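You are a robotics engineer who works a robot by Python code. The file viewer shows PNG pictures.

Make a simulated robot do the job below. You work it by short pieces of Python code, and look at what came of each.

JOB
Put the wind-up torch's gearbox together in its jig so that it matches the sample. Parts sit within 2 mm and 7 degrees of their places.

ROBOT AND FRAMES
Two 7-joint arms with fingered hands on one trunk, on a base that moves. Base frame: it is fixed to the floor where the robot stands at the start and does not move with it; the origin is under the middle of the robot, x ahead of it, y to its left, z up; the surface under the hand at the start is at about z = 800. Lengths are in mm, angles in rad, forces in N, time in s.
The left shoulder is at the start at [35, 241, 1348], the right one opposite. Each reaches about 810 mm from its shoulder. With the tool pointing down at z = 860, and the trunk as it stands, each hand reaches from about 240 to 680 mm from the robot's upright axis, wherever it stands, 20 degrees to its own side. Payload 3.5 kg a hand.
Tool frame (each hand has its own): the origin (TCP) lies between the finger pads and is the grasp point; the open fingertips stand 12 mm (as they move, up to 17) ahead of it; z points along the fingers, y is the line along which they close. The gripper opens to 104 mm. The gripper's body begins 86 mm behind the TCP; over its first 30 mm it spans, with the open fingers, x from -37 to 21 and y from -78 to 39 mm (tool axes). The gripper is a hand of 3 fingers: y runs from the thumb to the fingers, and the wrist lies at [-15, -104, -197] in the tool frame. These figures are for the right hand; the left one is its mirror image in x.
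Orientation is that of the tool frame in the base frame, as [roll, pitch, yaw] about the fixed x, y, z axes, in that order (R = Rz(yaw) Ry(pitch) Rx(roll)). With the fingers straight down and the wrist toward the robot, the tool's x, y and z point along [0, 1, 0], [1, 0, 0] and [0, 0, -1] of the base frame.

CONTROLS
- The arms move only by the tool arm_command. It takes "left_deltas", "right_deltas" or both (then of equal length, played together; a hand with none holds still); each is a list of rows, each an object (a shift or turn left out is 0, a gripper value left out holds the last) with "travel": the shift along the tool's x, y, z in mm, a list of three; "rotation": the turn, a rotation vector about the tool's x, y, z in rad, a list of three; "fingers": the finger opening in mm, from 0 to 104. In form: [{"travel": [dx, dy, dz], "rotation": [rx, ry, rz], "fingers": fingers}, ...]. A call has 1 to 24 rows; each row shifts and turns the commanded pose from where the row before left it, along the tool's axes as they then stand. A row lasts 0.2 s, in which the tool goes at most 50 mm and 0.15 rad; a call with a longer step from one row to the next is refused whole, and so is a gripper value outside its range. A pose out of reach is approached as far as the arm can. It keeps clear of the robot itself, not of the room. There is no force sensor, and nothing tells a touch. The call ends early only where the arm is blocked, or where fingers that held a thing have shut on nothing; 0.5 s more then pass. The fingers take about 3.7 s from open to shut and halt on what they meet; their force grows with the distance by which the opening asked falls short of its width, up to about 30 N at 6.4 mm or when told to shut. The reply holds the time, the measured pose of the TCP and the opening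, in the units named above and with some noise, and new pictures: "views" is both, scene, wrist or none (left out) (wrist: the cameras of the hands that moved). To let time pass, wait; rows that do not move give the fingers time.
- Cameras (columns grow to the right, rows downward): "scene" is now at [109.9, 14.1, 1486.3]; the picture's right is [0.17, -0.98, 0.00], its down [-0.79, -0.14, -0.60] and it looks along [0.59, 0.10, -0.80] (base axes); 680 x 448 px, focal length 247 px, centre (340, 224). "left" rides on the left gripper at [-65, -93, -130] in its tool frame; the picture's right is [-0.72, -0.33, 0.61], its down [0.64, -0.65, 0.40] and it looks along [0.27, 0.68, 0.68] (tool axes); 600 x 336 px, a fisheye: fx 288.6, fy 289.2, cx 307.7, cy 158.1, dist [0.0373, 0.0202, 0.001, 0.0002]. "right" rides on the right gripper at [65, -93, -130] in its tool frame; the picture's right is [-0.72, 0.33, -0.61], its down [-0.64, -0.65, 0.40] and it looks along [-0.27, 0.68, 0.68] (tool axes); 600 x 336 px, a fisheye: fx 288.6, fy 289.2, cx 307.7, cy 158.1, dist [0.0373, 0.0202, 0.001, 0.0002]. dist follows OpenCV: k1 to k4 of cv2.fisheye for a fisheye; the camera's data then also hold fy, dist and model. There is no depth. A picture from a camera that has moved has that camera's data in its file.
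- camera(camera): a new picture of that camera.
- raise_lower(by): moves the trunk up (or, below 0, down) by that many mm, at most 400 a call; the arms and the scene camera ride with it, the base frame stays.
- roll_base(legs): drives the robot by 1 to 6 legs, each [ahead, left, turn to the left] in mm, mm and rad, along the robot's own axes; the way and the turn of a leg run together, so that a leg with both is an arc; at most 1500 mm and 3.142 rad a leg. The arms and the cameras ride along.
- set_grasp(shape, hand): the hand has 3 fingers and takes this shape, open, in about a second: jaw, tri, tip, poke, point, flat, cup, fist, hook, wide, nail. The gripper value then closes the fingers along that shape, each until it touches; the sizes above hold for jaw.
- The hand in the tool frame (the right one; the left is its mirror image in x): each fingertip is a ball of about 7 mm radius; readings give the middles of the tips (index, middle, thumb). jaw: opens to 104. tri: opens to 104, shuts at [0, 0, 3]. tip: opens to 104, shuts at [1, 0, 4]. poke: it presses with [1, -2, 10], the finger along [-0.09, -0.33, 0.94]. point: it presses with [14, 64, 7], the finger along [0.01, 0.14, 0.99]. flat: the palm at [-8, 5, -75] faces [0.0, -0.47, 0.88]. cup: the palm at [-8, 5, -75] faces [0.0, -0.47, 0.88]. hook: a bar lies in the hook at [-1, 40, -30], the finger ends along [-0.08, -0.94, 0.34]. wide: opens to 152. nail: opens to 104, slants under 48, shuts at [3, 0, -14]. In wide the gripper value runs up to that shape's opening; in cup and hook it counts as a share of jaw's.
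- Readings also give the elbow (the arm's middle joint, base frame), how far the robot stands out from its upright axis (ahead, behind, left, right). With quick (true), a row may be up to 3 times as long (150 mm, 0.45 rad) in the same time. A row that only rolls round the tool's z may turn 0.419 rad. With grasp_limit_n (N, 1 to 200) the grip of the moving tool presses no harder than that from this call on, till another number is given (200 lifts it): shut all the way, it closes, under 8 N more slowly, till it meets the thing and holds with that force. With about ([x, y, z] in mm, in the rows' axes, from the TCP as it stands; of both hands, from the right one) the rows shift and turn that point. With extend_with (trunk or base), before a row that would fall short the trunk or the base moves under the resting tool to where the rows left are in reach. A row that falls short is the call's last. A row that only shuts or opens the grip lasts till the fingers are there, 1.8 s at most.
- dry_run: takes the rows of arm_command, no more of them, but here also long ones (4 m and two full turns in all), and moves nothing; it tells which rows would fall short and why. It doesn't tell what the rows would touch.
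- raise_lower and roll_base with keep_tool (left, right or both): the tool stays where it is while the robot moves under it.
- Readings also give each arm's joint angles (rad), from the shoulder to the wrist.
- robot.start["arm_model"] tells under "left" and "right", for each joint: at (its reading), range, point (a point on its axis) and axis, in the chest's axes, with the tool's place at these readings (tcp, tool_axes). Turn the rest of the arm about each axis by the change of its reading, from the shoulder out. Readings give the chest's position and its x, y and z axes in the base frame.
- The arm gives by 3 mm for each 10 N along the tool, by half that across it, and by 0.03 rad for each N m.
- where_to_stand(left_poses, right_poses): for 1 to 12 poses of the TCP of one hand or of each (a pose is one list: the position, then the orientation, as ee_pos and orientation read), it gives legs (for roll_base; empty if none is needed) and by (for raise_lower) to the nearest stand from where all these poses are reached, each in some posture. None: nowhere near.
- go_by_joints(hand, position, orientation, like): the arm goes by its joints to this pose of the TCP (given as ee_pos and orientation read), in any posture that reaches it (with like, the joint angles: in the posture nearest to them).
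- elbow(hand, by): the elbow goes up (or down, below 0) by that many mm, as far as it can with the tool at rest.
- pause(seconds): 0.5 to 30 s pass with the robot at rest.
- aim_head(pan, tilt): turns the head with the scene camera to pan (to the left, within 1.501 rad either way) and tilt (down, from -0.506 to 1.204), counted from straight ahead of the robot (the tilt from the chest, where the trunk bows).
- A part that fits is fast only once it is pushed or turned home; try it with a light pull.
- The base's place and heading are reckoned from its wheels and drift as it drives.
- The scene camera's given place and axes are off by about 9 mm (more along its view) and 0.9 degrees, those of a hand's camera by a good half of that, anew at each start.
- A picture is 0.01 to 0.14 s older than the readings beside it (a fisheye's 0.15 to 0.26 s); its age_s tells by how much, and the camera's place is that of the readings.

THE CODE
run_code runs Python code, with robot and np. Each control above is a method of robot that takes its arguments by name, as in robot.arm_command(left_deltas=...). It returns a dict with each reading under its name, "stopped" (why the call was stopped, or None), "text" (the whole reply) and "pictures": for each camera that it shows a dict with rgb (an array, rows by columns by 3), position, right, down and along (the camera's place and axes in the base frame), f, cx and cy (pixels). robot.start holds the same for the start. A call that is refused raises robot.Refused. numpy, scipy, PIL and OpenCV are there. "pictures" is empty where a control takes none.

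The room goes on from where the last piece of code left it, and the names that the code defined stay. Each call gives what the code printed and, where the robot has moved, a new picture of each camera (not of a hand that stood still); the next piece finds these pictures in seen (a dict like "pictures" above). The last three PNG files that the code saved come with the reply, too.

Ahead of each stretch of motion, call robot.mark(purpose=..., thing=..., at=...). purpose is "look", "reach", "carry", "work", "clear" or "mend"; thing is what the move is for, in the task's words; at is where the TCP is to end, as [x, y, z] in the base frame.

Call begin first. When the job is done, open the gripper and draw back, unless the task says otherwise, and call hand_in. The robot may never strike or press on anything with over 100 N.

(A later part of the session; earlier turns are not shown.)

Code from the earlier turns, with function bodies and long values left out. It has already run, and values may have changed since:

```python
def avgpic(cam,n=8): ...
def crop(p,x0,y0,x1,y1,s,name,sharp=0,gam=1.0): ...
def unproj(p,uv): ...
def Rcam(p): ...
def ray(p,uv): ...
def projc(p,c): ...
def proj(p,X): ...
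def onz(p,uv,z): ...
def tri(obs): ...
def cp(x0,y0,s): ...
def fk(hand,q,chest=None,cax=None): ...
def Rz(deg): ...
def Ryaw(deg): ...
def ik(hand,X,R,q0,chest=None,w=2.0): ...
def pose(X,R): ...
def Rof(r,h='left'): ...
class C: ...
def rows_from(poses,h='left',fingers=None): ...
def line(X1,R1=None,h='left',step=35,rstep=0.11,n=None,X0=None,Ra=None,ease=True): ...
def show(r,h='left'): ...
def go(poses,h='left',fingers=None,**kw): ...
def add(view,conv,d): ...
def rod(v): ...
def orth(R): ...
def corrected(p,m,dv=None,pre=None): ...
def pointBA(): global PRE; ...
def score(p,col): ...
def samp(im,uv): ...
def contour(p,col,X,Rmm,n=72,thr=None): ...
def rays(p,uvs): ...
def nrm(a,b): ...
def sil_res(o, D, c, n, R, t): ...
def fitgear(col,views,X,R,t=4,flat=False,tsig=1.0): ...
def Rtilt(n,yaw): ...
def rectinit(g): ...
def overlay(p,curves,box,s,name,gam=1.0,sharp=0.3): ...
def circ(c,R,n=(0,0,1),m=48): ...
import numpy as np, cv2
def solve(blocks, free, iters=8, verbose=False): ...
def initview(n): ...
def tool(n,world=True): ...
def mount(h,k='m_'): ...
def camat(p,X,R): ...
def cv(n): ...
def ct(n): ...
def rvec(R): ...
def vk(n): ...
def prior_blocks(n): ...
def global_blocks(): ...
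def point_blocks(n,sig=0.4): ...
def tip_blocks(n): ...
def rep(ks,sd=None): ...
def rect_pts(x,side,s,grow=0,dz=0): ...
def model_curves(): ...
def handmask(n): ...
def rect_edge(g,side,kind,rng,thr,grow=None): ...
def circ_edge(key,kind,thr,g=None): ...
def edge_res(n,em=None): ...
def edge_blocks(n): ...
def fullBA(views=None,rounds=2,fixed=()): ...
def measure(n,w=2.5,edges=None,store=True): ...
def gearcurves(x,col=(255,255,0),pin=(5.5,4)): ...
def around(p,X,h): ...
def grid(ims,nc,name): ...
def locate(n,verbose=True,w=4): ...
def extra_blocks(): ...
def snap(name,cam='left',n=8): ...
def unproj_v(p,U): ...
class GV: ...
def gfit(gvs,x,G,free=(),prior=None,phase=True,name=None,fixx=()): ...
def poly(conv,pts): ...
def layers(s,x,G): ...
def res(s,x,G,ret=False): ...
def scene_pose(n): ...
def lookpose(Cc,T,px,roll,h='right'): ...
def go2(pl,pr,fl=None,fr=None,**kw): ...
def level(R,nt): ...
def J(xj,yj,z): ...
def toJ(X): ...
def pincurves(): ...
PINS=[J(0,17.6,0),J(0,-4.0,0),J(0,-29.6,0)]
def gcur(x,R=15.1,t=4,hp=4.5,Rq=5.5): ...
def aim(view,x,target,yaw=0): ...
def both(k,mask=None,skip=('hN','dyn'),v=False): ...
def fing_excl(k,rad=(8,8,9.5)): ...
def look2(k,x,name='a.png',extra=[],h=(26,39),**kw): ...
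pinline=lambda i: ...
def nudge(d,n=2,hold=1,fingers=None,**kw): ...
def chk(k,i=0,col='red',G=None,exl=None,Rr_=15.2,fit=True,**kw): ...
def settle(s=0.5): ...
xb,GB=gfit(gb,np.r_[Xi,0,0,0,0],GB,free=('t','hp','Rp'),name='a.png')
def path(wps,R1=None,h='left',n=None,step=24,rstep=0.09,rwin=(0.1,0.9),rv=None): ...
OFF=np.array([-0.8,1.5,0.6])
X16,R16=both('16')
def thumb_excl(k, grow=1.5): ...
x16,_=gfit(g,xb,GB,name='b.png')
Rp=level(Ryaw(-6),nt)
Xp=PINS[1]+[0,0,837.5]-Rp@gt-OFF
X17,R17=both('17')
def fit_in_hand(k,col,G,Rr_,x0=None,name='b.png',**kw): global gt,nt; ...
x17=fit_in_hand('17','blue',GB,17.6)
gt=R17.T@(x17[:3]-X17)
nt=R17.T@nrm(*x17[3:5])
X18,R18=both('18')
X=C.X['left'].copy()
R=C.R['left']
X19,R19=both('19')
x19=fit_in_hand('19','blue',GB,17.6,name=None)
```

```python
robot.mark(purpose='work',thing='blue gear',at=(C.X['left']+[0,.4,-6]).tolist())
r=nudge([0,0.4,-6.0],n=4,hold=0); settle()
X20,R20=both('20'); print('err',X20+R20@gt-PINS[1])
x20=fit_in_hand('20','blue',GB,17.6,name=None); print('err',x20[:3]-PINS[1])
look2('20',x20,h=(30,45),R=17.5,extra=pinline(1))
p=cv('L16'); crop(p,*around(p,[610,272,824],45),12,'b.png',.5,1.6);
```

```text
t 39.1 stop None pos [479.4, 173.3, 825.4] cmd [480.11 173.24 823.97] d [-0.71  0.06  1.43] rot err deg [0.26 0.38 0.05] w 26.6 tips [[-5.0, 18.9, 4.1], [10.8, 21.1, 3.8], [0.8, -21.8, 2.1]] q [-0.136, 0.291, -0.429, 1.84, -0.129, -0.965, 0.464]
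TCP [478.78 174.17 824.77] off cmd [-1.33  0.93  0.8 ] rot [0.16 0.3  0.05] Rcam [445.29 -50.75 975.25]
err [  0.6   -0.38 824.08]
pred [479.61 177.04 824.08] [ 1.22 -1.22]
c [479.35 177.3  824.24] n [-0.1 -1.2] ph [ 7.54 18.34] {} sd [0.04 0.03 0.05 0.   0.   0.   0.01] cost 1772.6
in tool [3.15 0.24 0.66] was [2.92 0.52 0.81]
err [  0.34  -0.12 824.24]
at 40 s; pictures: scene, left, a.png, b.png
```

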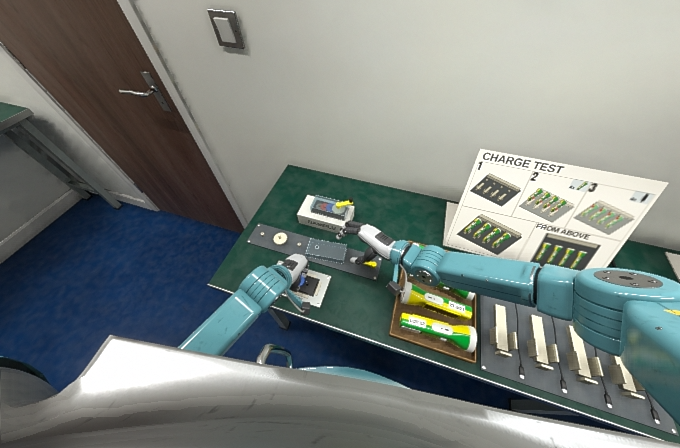

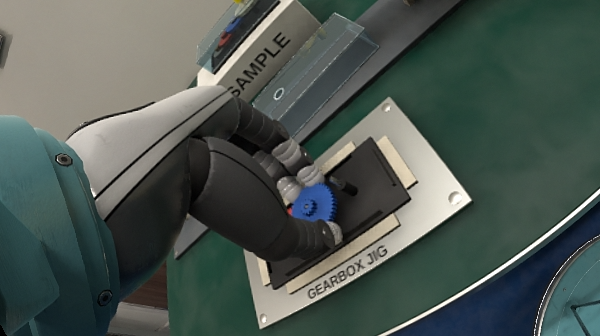

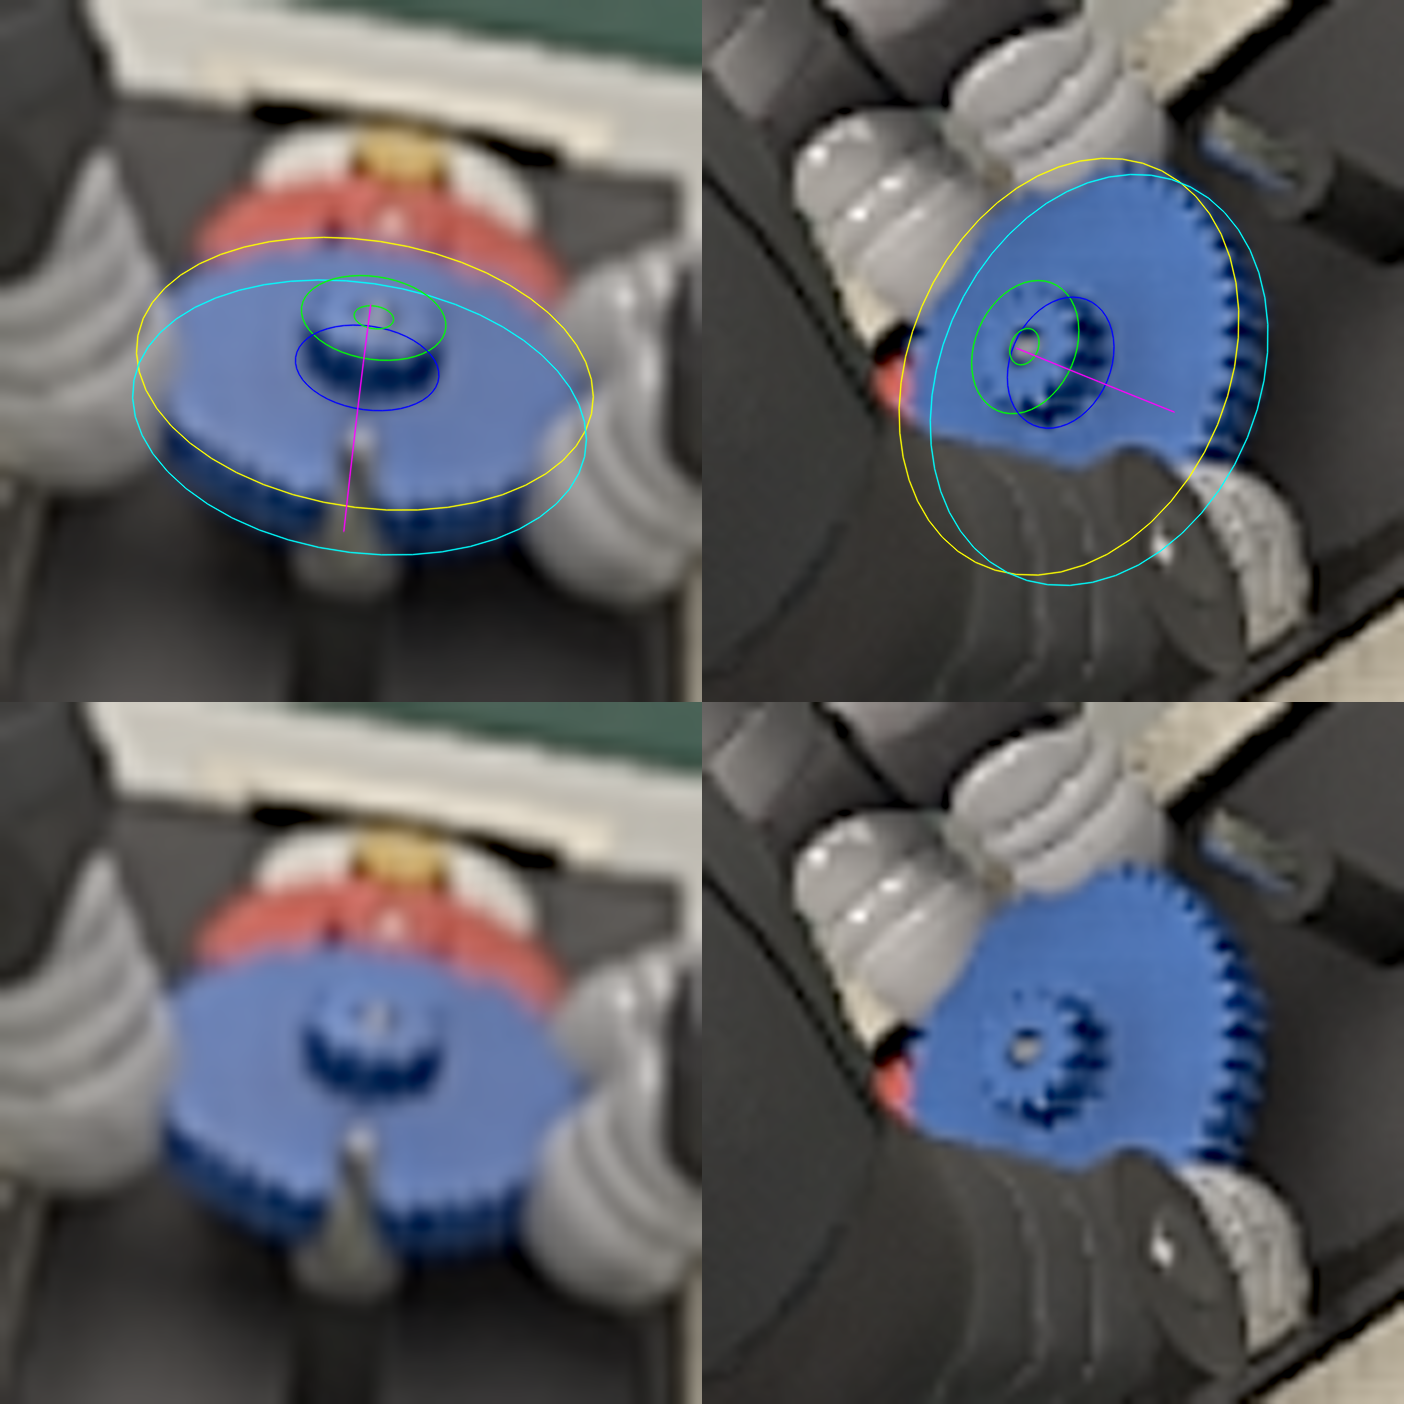

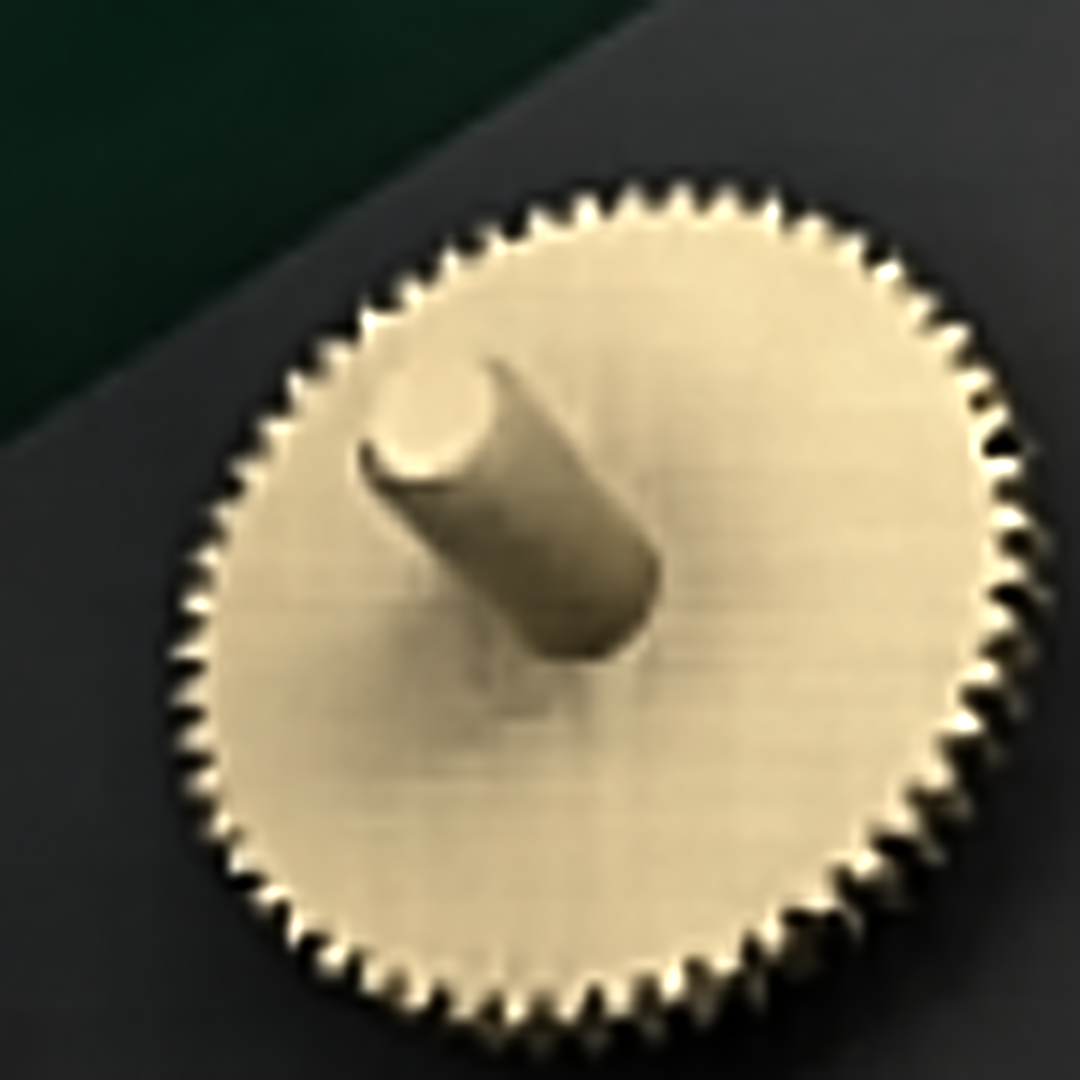

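```python
def layers(s,x,G):
    n=nrm(x[3],x[4]); a=np.cross([0,1,0],n);a/=np.linalg.norm(a);b=np.cross(n,a);M=np.array([a,b,n])
    o=M@(s.o-x[:3]);D=s.D@M.T;gx=(D[...,0]/D[...,2]).astype(np.float32);gy=(D[...,1]/D[...,2]).astype(np.float32);w=np.float32(s.px/s.ss*1.2);o=[float(v) for v in o]
    def cov(h,N,ph,Rp=None):
        h=float(h);ph=float(ph);px=o[0]+(h-o[2])*gx;py=o[1]+(h-o[2])*gy;r=np.hypot(px,py)
        if N==0: return np.clip((G['rh']-r)/w+.5,0,1)
        if N==4: return np.clip((G['sq']-r)/w+.5,0,1)
        th=np.abs(((np.arctan2(py,px)-ph)*N/(2*np.pi)+.5)%1-.5)*2*np.pi/N*r
        half=G['tw']-(r-Rp)*G['tp']
        return np.clip(np.maximum(Rp-G['root']-r,np.minimum(Rp+G['tip']-r,half-th))/w+.5,0,1)
    hp=G['hp'];Np=G.get('Np',12)
    hole=cov(hp,0,0) if Np!=4 else 0*gx;pt=cov(hp,Np,x[6],G['Rq']);ps=np.max([cov(h,Np,x[6],G['Rq']) for h in np.linspace(0,hp,9 if Np!=4 else 30)],0)
    wt=np.maximum(cov(0,G['N'],x[5],G['Rp']),ps);ws=np.maximum(np.max([cov(-h,G['N'],x[5],G['Rp']) for h in np.linspace(0,G['t'],8)],0),wt)
    Ls=[hole,pt-hole+wt-ps,ps-pt+ws-wt,1-ws] if Np!=4 else [ps-pt,pt+wt-ps,ws-wt,1-ws]
    return np.stack([cv2.resize(cv2.GaussianBlur(l.astype(np.float32),(0,0),s.sig*s.ss),s.im.shape[1::-1],interpolation=cv2.INTER_AREA) for l in Ls],-1).astype(float)
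GV.layers=layers
GC=dict(GB,N=52,Rp=20.6,Np=4,sq=3.5,hp=16,t=4); Xi=np.array([610.2,272.3,819.7])
gc=[GV(cv(n),Xi,21.6,'cream') for n in('L16','L2','R8','R1')]
xc,GC=gfit(gc,np.r_[Xi,0,0,0,0],GC,free=('hp','sq','Rp'),name='a.png',fixx=(6,))
```

```text
c [610.11 272.23 819.87] n [ 0.3 -0. ] ph [5.8 0. ] {'hp': 17.29, 'sq': 4.17, 'Rp': 20.7} sd [0.02 0.01 0.03 0.   0.   0.   0.06 0.02 0.01] cost 13240.1
at 40 s; pictures: a.png
```

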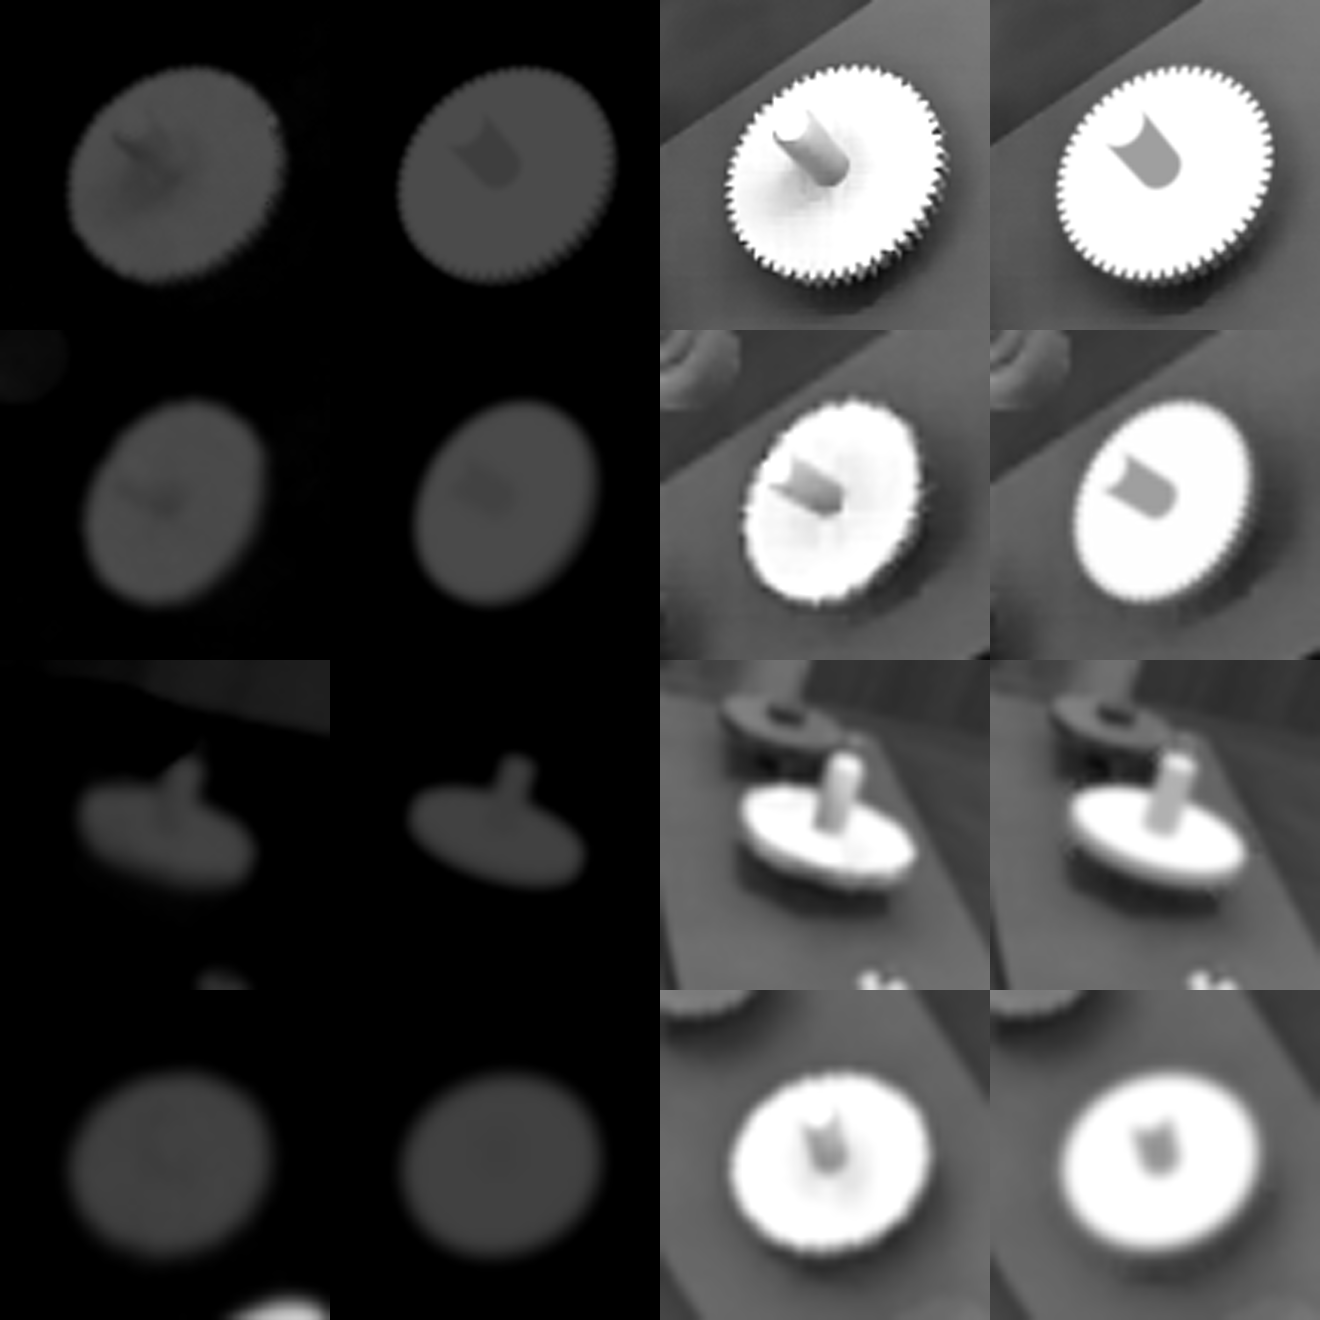

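```python
GC.update(sq=3.7,hp=17)
X=C.X['left'].copy();R=C.R['left']
r=go([(X+[0,0,-1],R),(X+[0,0,-1],R)])
robot.mark(purpose='clear',thing='blue gear',at=(X+[0,0,20]).tolist())
r=go([(X+[0,0,-1],R),(X+[0,0,3],R),(X+[0,0,11],R),(X+[1,1,23],R)],fingers=[39,44,48,52])
Rg=Ryaw(-4); gm=xc[:3]-[0,0,2.1]; Xg=gm-Rg@np.array([1.8,0.8,3.2]); OFF=np.array([-1,0.9,0.6])
robot.mark(purpose='reach',thing='cream gear',at=Xg.tolist())
r=go(path([C.X['left']+[8,6,22],Xg-OFF+[-6,-4,55],Xg-OFF+[0,0,25],Xg-OFF],Rg,n=11,rwin=(0,.7)),fingers=55); settle()
X21,R21=both('21',v=True); print('gear in tool',R21.T@(gm-X21))
look2('21',xc,h=(30,55),R=21.5,hp=17,Rq=3.5)
ims=[]
for n in('R21','L21'):
    p=cv(n); ims.append(overlay(p,gcur(np.r_[PINS[0]+[.2,0,819.8],0,0])[:1]+gcur(np.r_[PINS[1]+[.2,0,824.3],0,0],R=17.5)[:3],around(p,PINS[1]+[0,5,824],40),9,None,.8,.7))
grid(ims,2,'b.png')
```

```text
t 40.2 stop None pos [479.0, 174.7, 824.2] cmd [480.11 173.24 822.97] d [-1.11  1.46  1.23] rot err deg [0.26 0.38 0.05] w 27.1 tips [[-5.0, 18.9, 4.1], [10.5, 20.3, 4.1], [1.3, -20.8, 3.5]] q [-0.138, 0.291, -0.429, 1.838, -0.131, -0.963, 0.464]
t 42.3 stop None pos [480.4, 177.6, 846.0] cmd [481.11 174.24 846.97] d [-0.71  3.36 -0.97] rot err deg [0.15 0.45 0.11] w 51.8 tips [[-5.9, 34.2, 3.4], [11.4, 32.2, 4.1], [-0.7, -32.4, 3.3]] q [-0.138, 0.309, -0.419, 1.92, -0.103, -1.037, 0.449]
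t 45.0 stop None pos [609.1, 270.7, 821.0] cmd [610.19 269.59 820.37] d [-1.09  1.11  0.63] rot err deg [-0.06 -0.03  0.  ] w 53.8 tips [[-5.9, 34.2, 3.4], [10.4, 34.2, 4.0], [0.0, -34.9, 3.7]] q [0.248, 0.379, -0.333, 1.363, 0.297, -0.82, 0.213]
L21 TCP [608.46 269.88 820.09] +- [0.02 0.03 0.04] off cmd [-1.72  0.29 -0.28] rot [-0.08 -0.01  0.02] off read [-0.64 -0.72 -0.91]
    jF:58 0.07/0.03 jL:10 0.22/0.03 hF:30 0.02/0.03 hL:3 0.08/0.06 bN:28 -0.15/0.02 bL:12 0.06/0.03 bF:4 -0.06/0.07 sN:94 0.08/0.05 sL:16 -0.04/0.08 sF:23 -0.06/0.04 cF:26 -0.22/0.06 cN:39 -0.07/0.02 cL:20 -0.13/0.03
R21 TCP [563.35  51.95 898.82] +- [0.12 0.18 0.15] off cmd [-0.43  0.03  0.47] rot [-0.01  0.07  0.03] off read [-0.05  1.25 -0.78]
    jF:27 -0.23/0.04 jN:29 0.01/0.02 jL:20 -0.16/0.06 jR:32 -0.10/0.08 hF:13 0.24/0.05 hL:6 -0.83/0.48 hRfence:12 -0.08/0.04 bN:16 -0.04/0.04 bL:3 -0.64/0.03 sN:40 -0.10/0.04 sF:7 0.12/0.19 cF:12 0.07/0.08 cN:23 0.09/0.09 cL:6 0.04/0.13
TCP [608.46 269.88 820.09] off cmd [-1.72  0.29 -0.28] rot [-0.08 -0.01  0.02] Rcam [445.4  -50.66 975.34]
gear in tool [2.46 1.48 2.31]
at 46 s; pictures: scene, left, a.png, b.png
```

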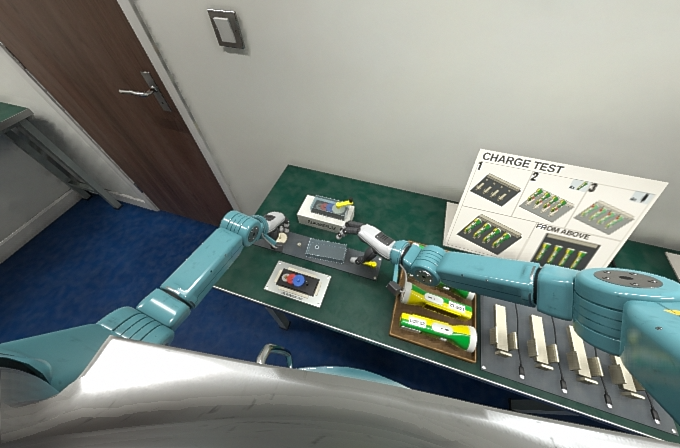

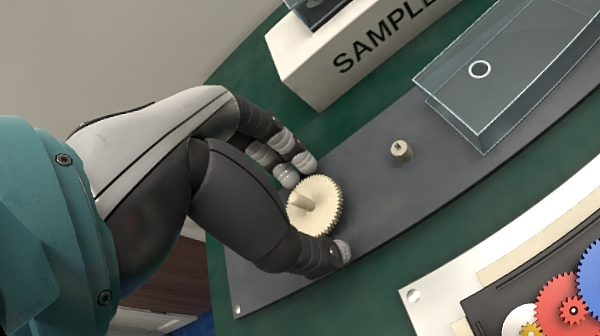

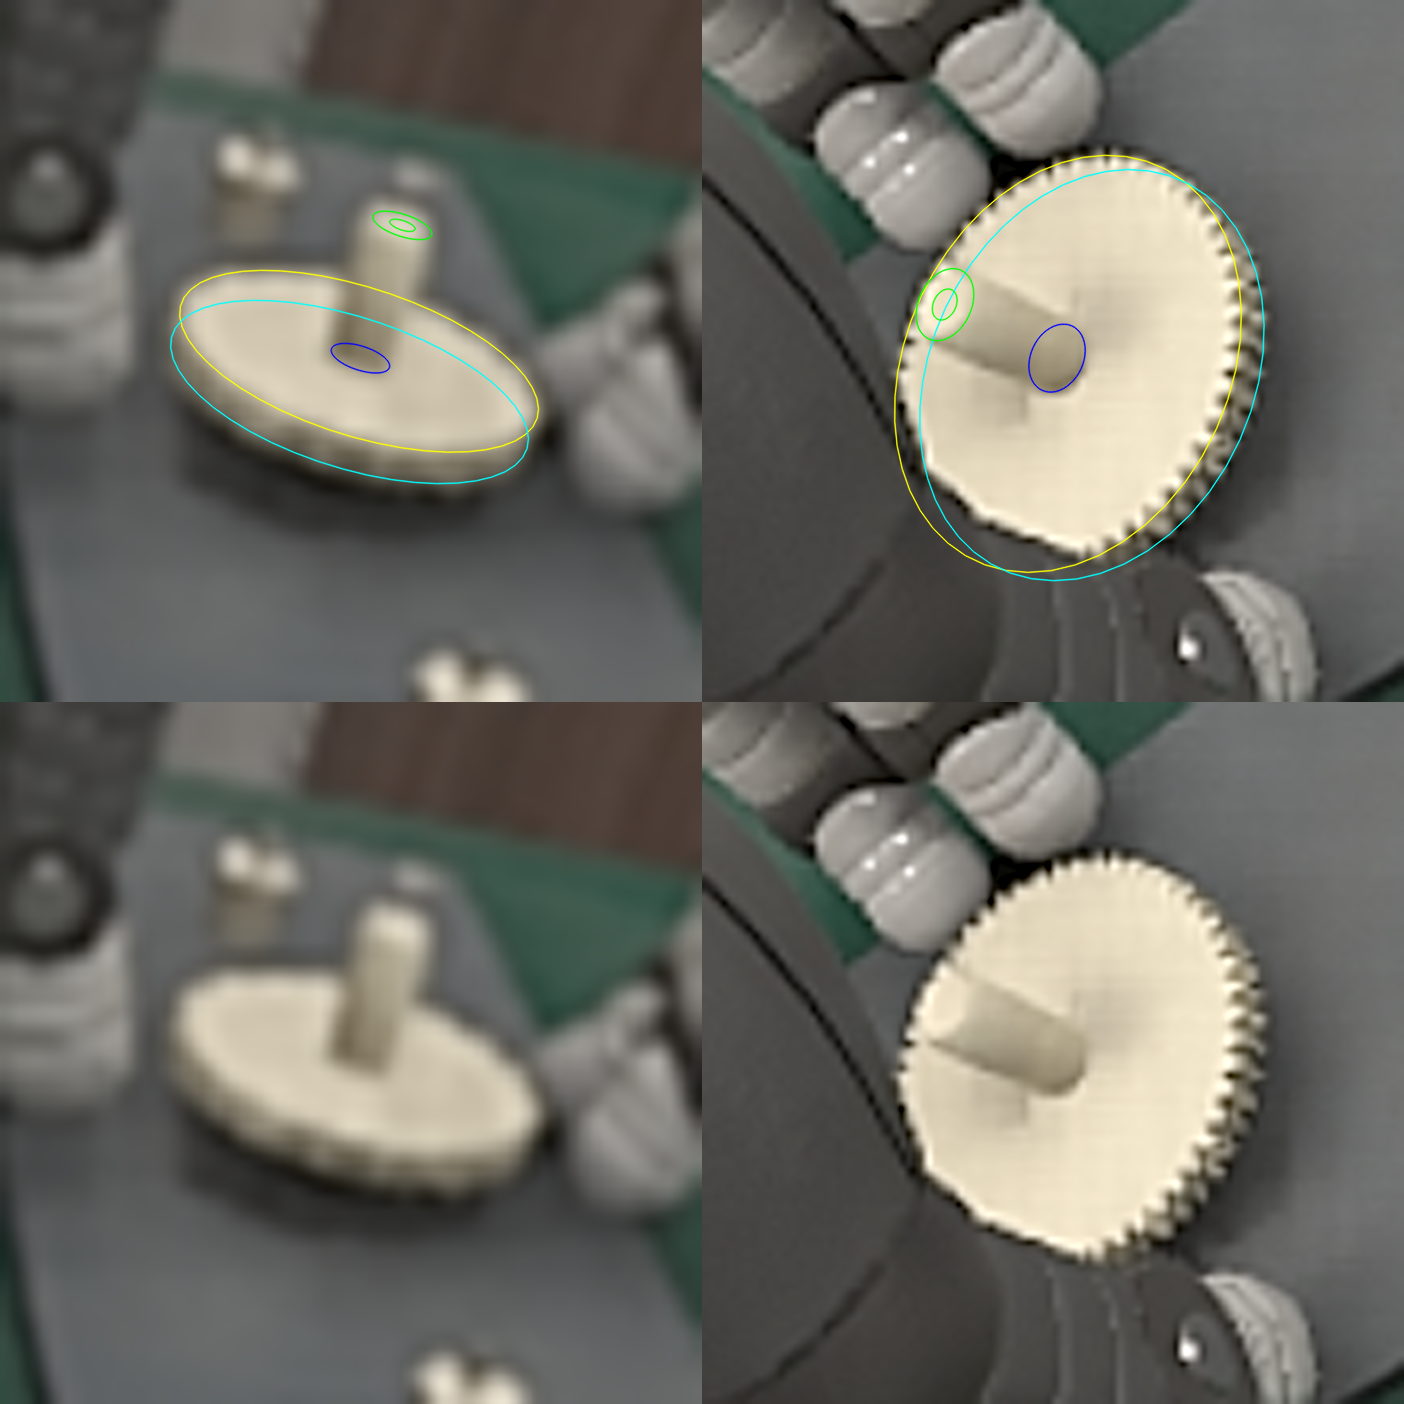

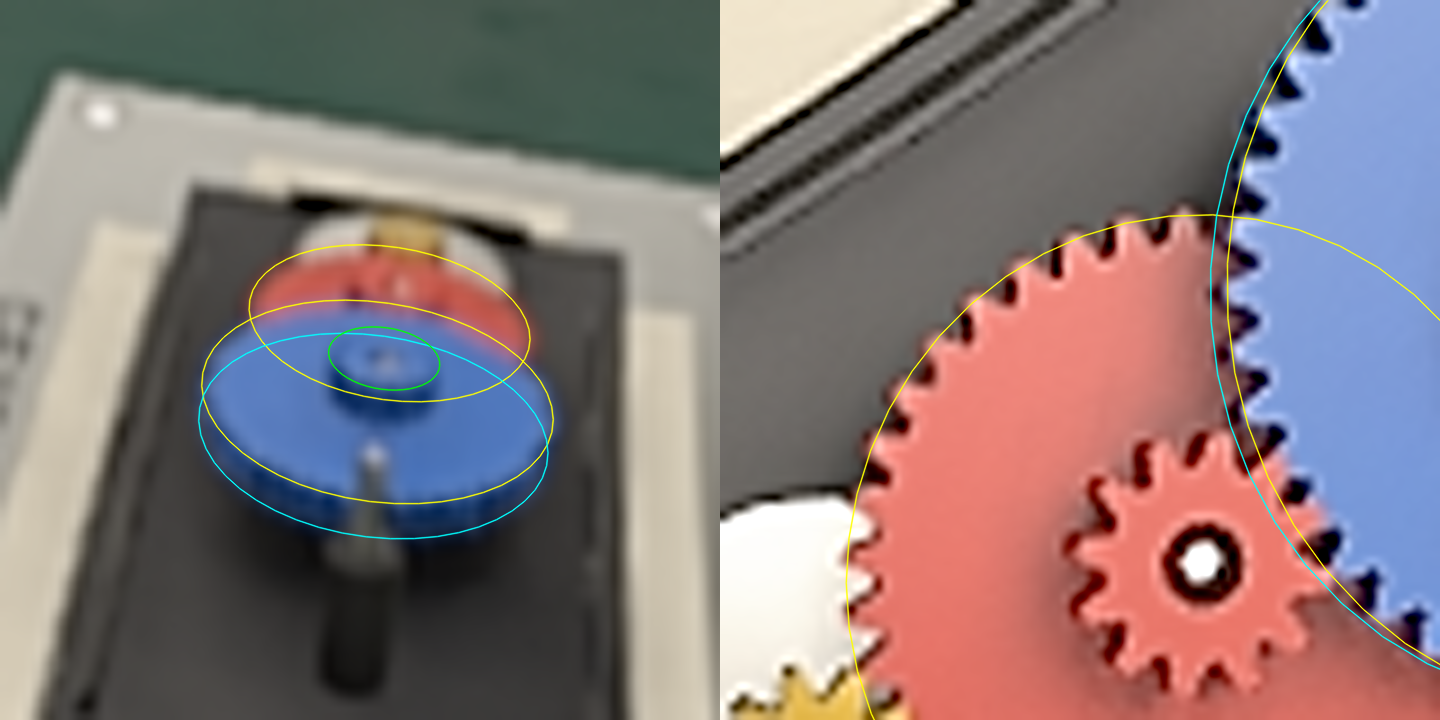

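```python
X=C.X['left']+[0.4,0.3,0.8]
r=go([(X,C.R['left']),(X,C.R['left'])],fingers=[50,30],grasp_limit_n=6); settle()
X22,R22=both('22'); gt=R22.T@(xc[:3]-X22); nt=R22.T@np.array([0,0,1.])
x22=fit_in_hand('22','cream',GC,21.6,fixx=(6,))
look2('22',x22,h=(30,50),R=21.5,hp=17,Rq=3.5)
```

```text
t 47.0 stop None pos [610.5, 271.4, 821.2] cmd [610.59 269.89 821.17] d [-0.09  1.51  0.03] rot err deg [-0.05  0.09  0.12] w 36.9 tips [[-6.9, 24.1, 3.8], [11.7, 25.3, 3.5], [-0.3, -25.3, 2.8]] q [0.25, 0.38, -0.333, 1.363, 0.3, -0.822, 0.211]
TCP [609.27 270.92 821.12] off cmd [-1.31  1.03 -0.06] rot [-0.08  0.01  0.02] Rcam [445.39 -50.69 975.33]
pred [610.11 272.23 819.87] [0. 0.]
c [609.76 272.45 820.24] n [ 0.3 -0.3] ph [4.96 0.  ] {} sd [0.06 0.03 0.06 0.   0.   0.  ] cost 3390.2
in tool [1.56 0.39 0.87] was [1.37 0.75 1.24]
at 48 s; pictures: scene, left, b.png, a.png
```

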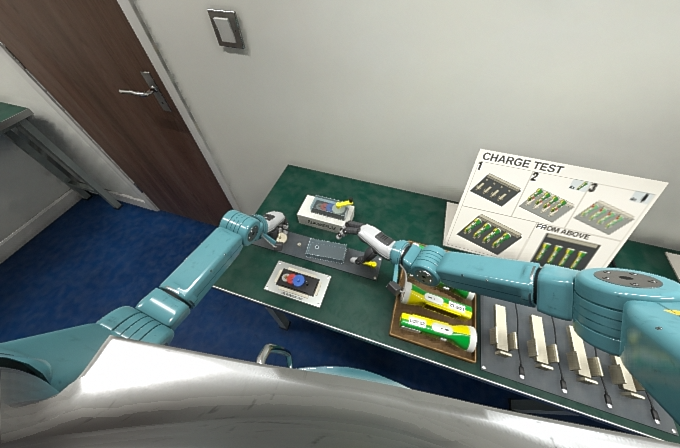

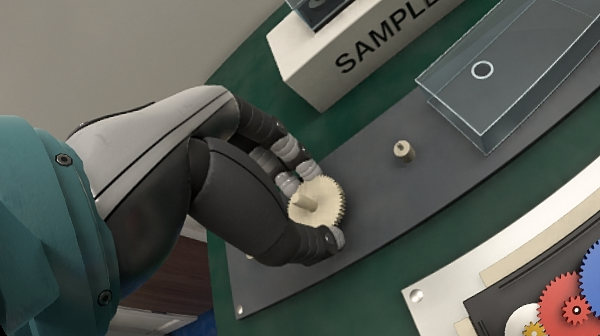

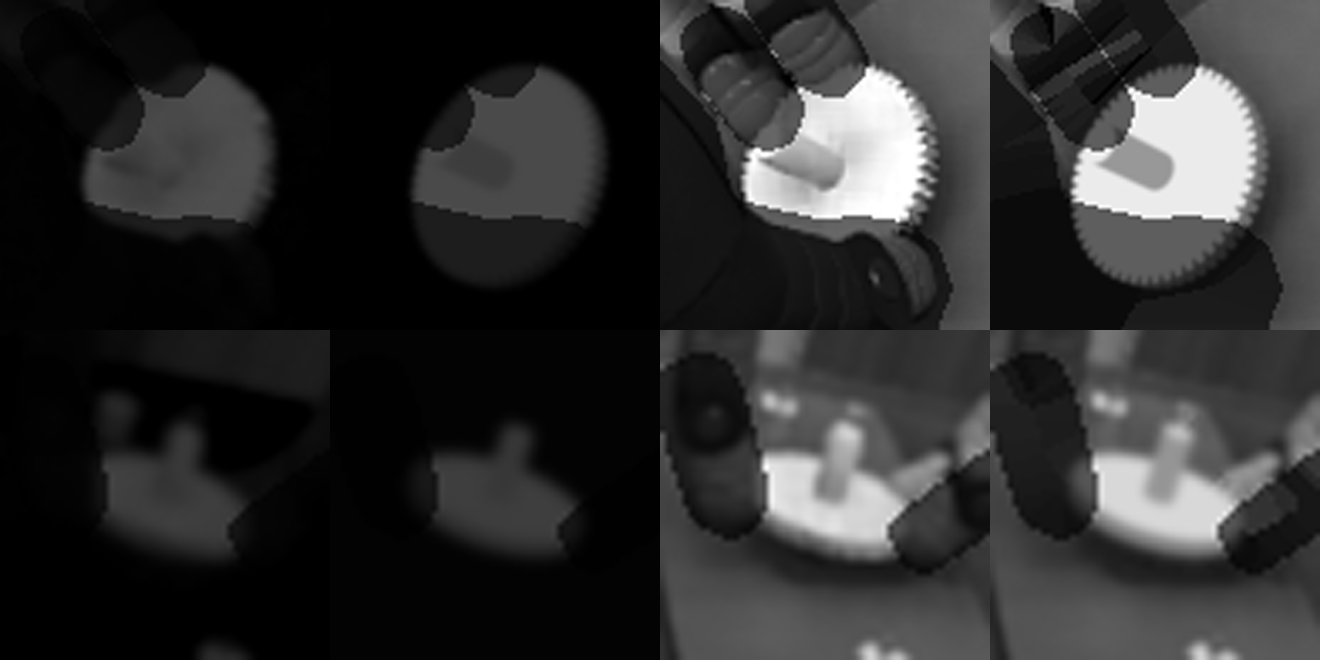

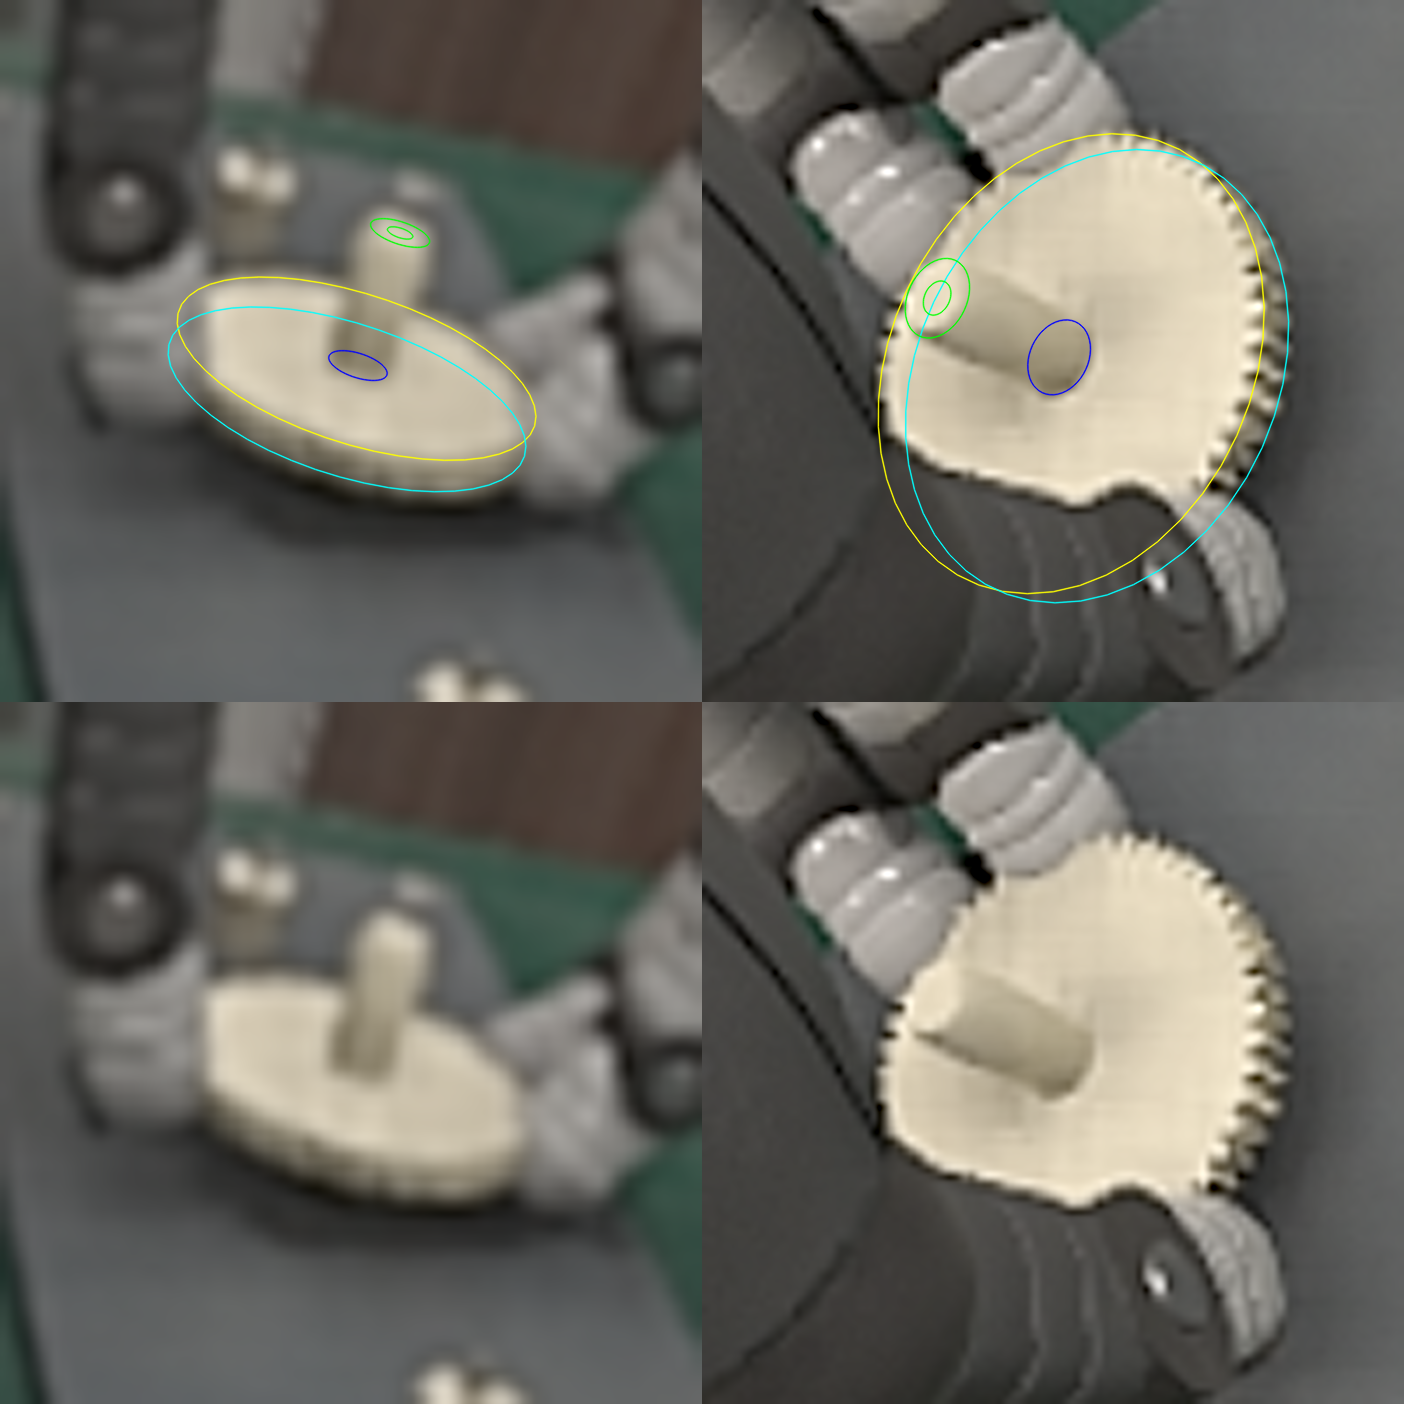

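```python
gt=R22.T@(x22[:3]-X22); nt=R22.T@nrm(*x22[3:5]); OFF=np.array([-1.4,1.4,0.0])
Rp=level(Ryaw(-6),nt); Xp=PINS[2]+[0.2,0,842]-Rp@gt-OFF
robot.mark(purpose='carry',thing='cream gear',at=Xp.tolist())
X=C.X['left']
r=go(path([X+[0,0,20],X+[-25,-12,42],Xp+[12,10,22],Xp+[0,0,9],Xp],Rp,n=13,rwin=(.2,.8))); settle()
X23,R23=both('23')
x23=fit_in_hand('23','cream',GC,21.6,fixx=(6,),name=None); print('err',x23[:3]-PINS[2])
look2('23',x23,h=(39,50),R=21.5,hp=17,Rq=3.5,extra=pinline(2))
```

```text
t 50.5 stop None pos [476.0, 150.0, 842.1] cmd [476.12 149.22 842.88] d [-0.12  0.78 -0.78] rot err deg [ 0.13  0.13 -0.06] w 35.9 tips [[-5.1, 24.2, 4.5], [10.9, 24.7, 4.5], [-0.3, -25.3, 2.8]] q [-0.141, 0.253, -0.433, 1.901, -0.112, -1.026, 0.447]
TCP [475.44 150.3  842.85] off cmd [-0.68  1.08 -0.03] rot [ 0.08  0.06 -0.14] Rcam [445.33 -50.79 975.25]
pred [476.   151.8  841.97] [ 0.06 -0.08]
c [476.29 152.08 841.92] n [0.2 0.5] ph [3.92 0.  ] {} sd [0.03 0.03 0.03 0.   0.   0.  ] cost 8175.2
in tool [1.87 0.64 0.92] was [1.56 0.39 0.87]
err [  1.21  -0.04 841.92]
at 51 s; pictures: scene, left, a.png
```

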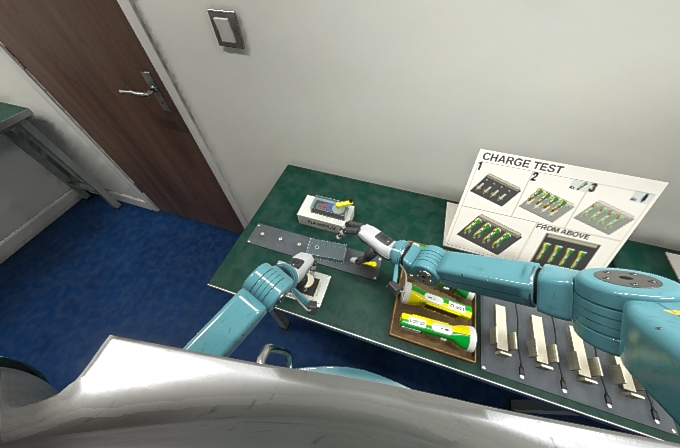

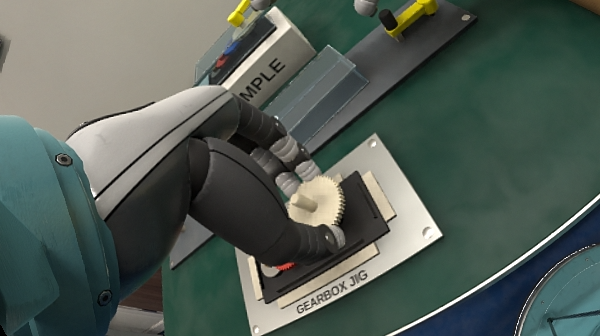

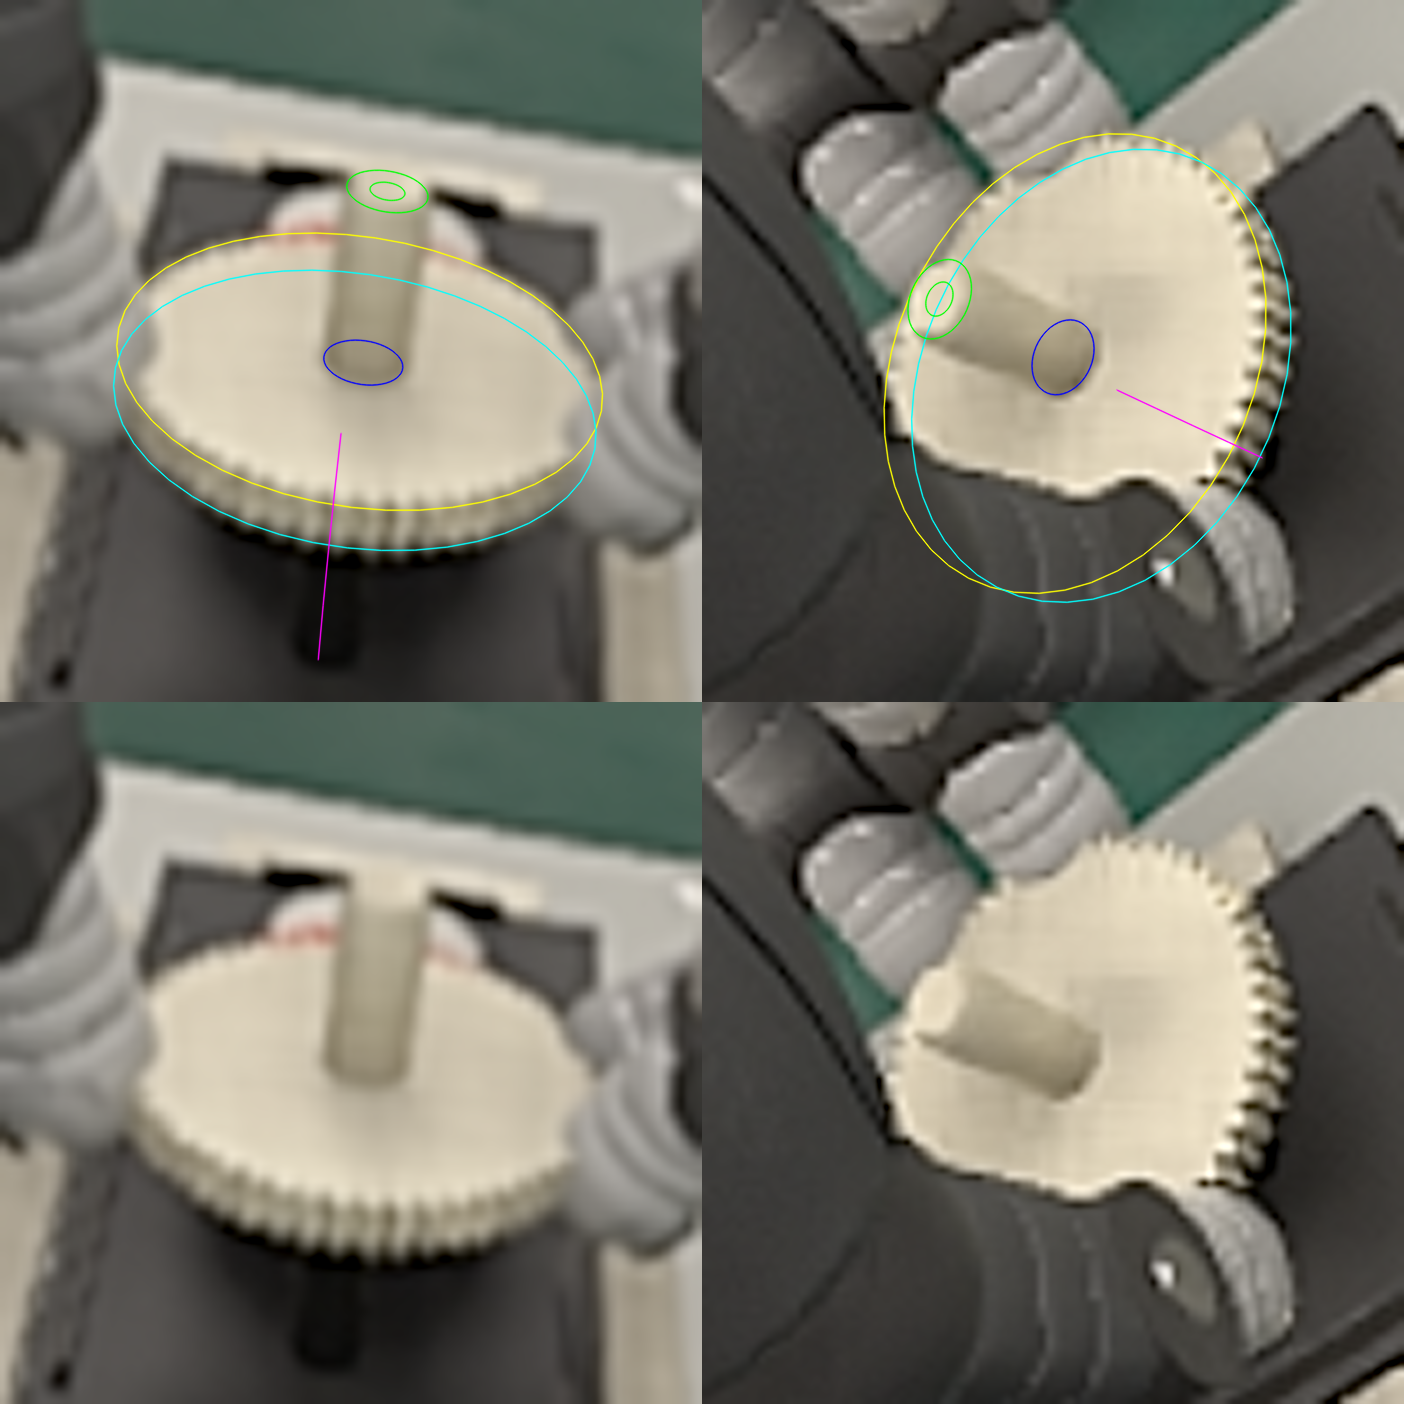

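```python
gt=R23.T@(x23[:3]-X23); nt=R23.T@nrm(*x23[3:5])
r=nudge([-0.8,0.1,-2.2],n=2,hold=0); settle()
X24,R24=both('24'); e=X24+R24@gt-PINS[2]-[.3,-.05,0]; print('err',e)
if np.hypot(*e[:2])<0.9:
    X=C.X['left']-[e[0]*.8,e[1]*.8-.2,0];R=C.R['left']
    r=go([(X-[0,0,d],R) for d in (.6,1.8,3.2,5)]); settle()
    X25,R25=both('25'); x25=fit_in_hand('25','cream',GC,21.6,fixx=(6,),name=None); print('err',x25[:3]-PINS[2])
    look2('25',x25,h=(39,50),R=21.5,hp=17,Rq=3.5,extra=pinline(2))
```

```text
t 51.6 stop None pos [474.5, 149.8, 842.3] cmd [475.32 149.32 840.68] d [-0.82  0.48  1.62] rot err deg [ 0.13  0.13 -0.06] w 34.9 tips [[-5.1, 24.2, 4.5], [10.9, 24.7, 4.5], [-0.3, -25.3, 2.8]] q [-0.145, 0.253, -0.433, 1.899, -0.113, -1.021, 0.447]
TCP [474.15 150.06 841.37] off cmd [-1.18  0.74  0.68] rot [ 0.09  0.08 -0.13] Rcam [445.34 -50.74 975.28]
err [ -0.38  -0.23 840.43]
t 53.3 stop None pos [474.8, 150.3, 835.7] cmd [475.63 149.7  835.68] d [-0.83  0.6   0.02] rot err deg [ 0.13  0.13 -0.06] w 34.9 tips [[-5.1, 24.2, 4.5], [10.9, 24.7, 4.5], [-0.3, -25.3, 2.8]] q [-0.145, 0.251, -0.433, 1.878, -0.117, -1.002, 0.45]
TCP [474.21 150.25 835.97] off cmd [-1.42  0.55  0.29] rot [ 0.07  0.06 -0.14] Rcam [445.33 -50.77 975.24]
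pred [475.05 152.03 835.04] [0.24 0.5 ]
c [475.04 152.26 834.88] n [0.3 1.5] ph [3.74 0.  ] {} sd [0.03 0.03 0.03 0.   0.   0.  ] cost 8972.9
in tool [2.1  0.61 1.09] was [1.87 0.64 0.92]
err [ -0.03   0.14 834.88]
at 54 s; pictures: scene, left, a.png
```

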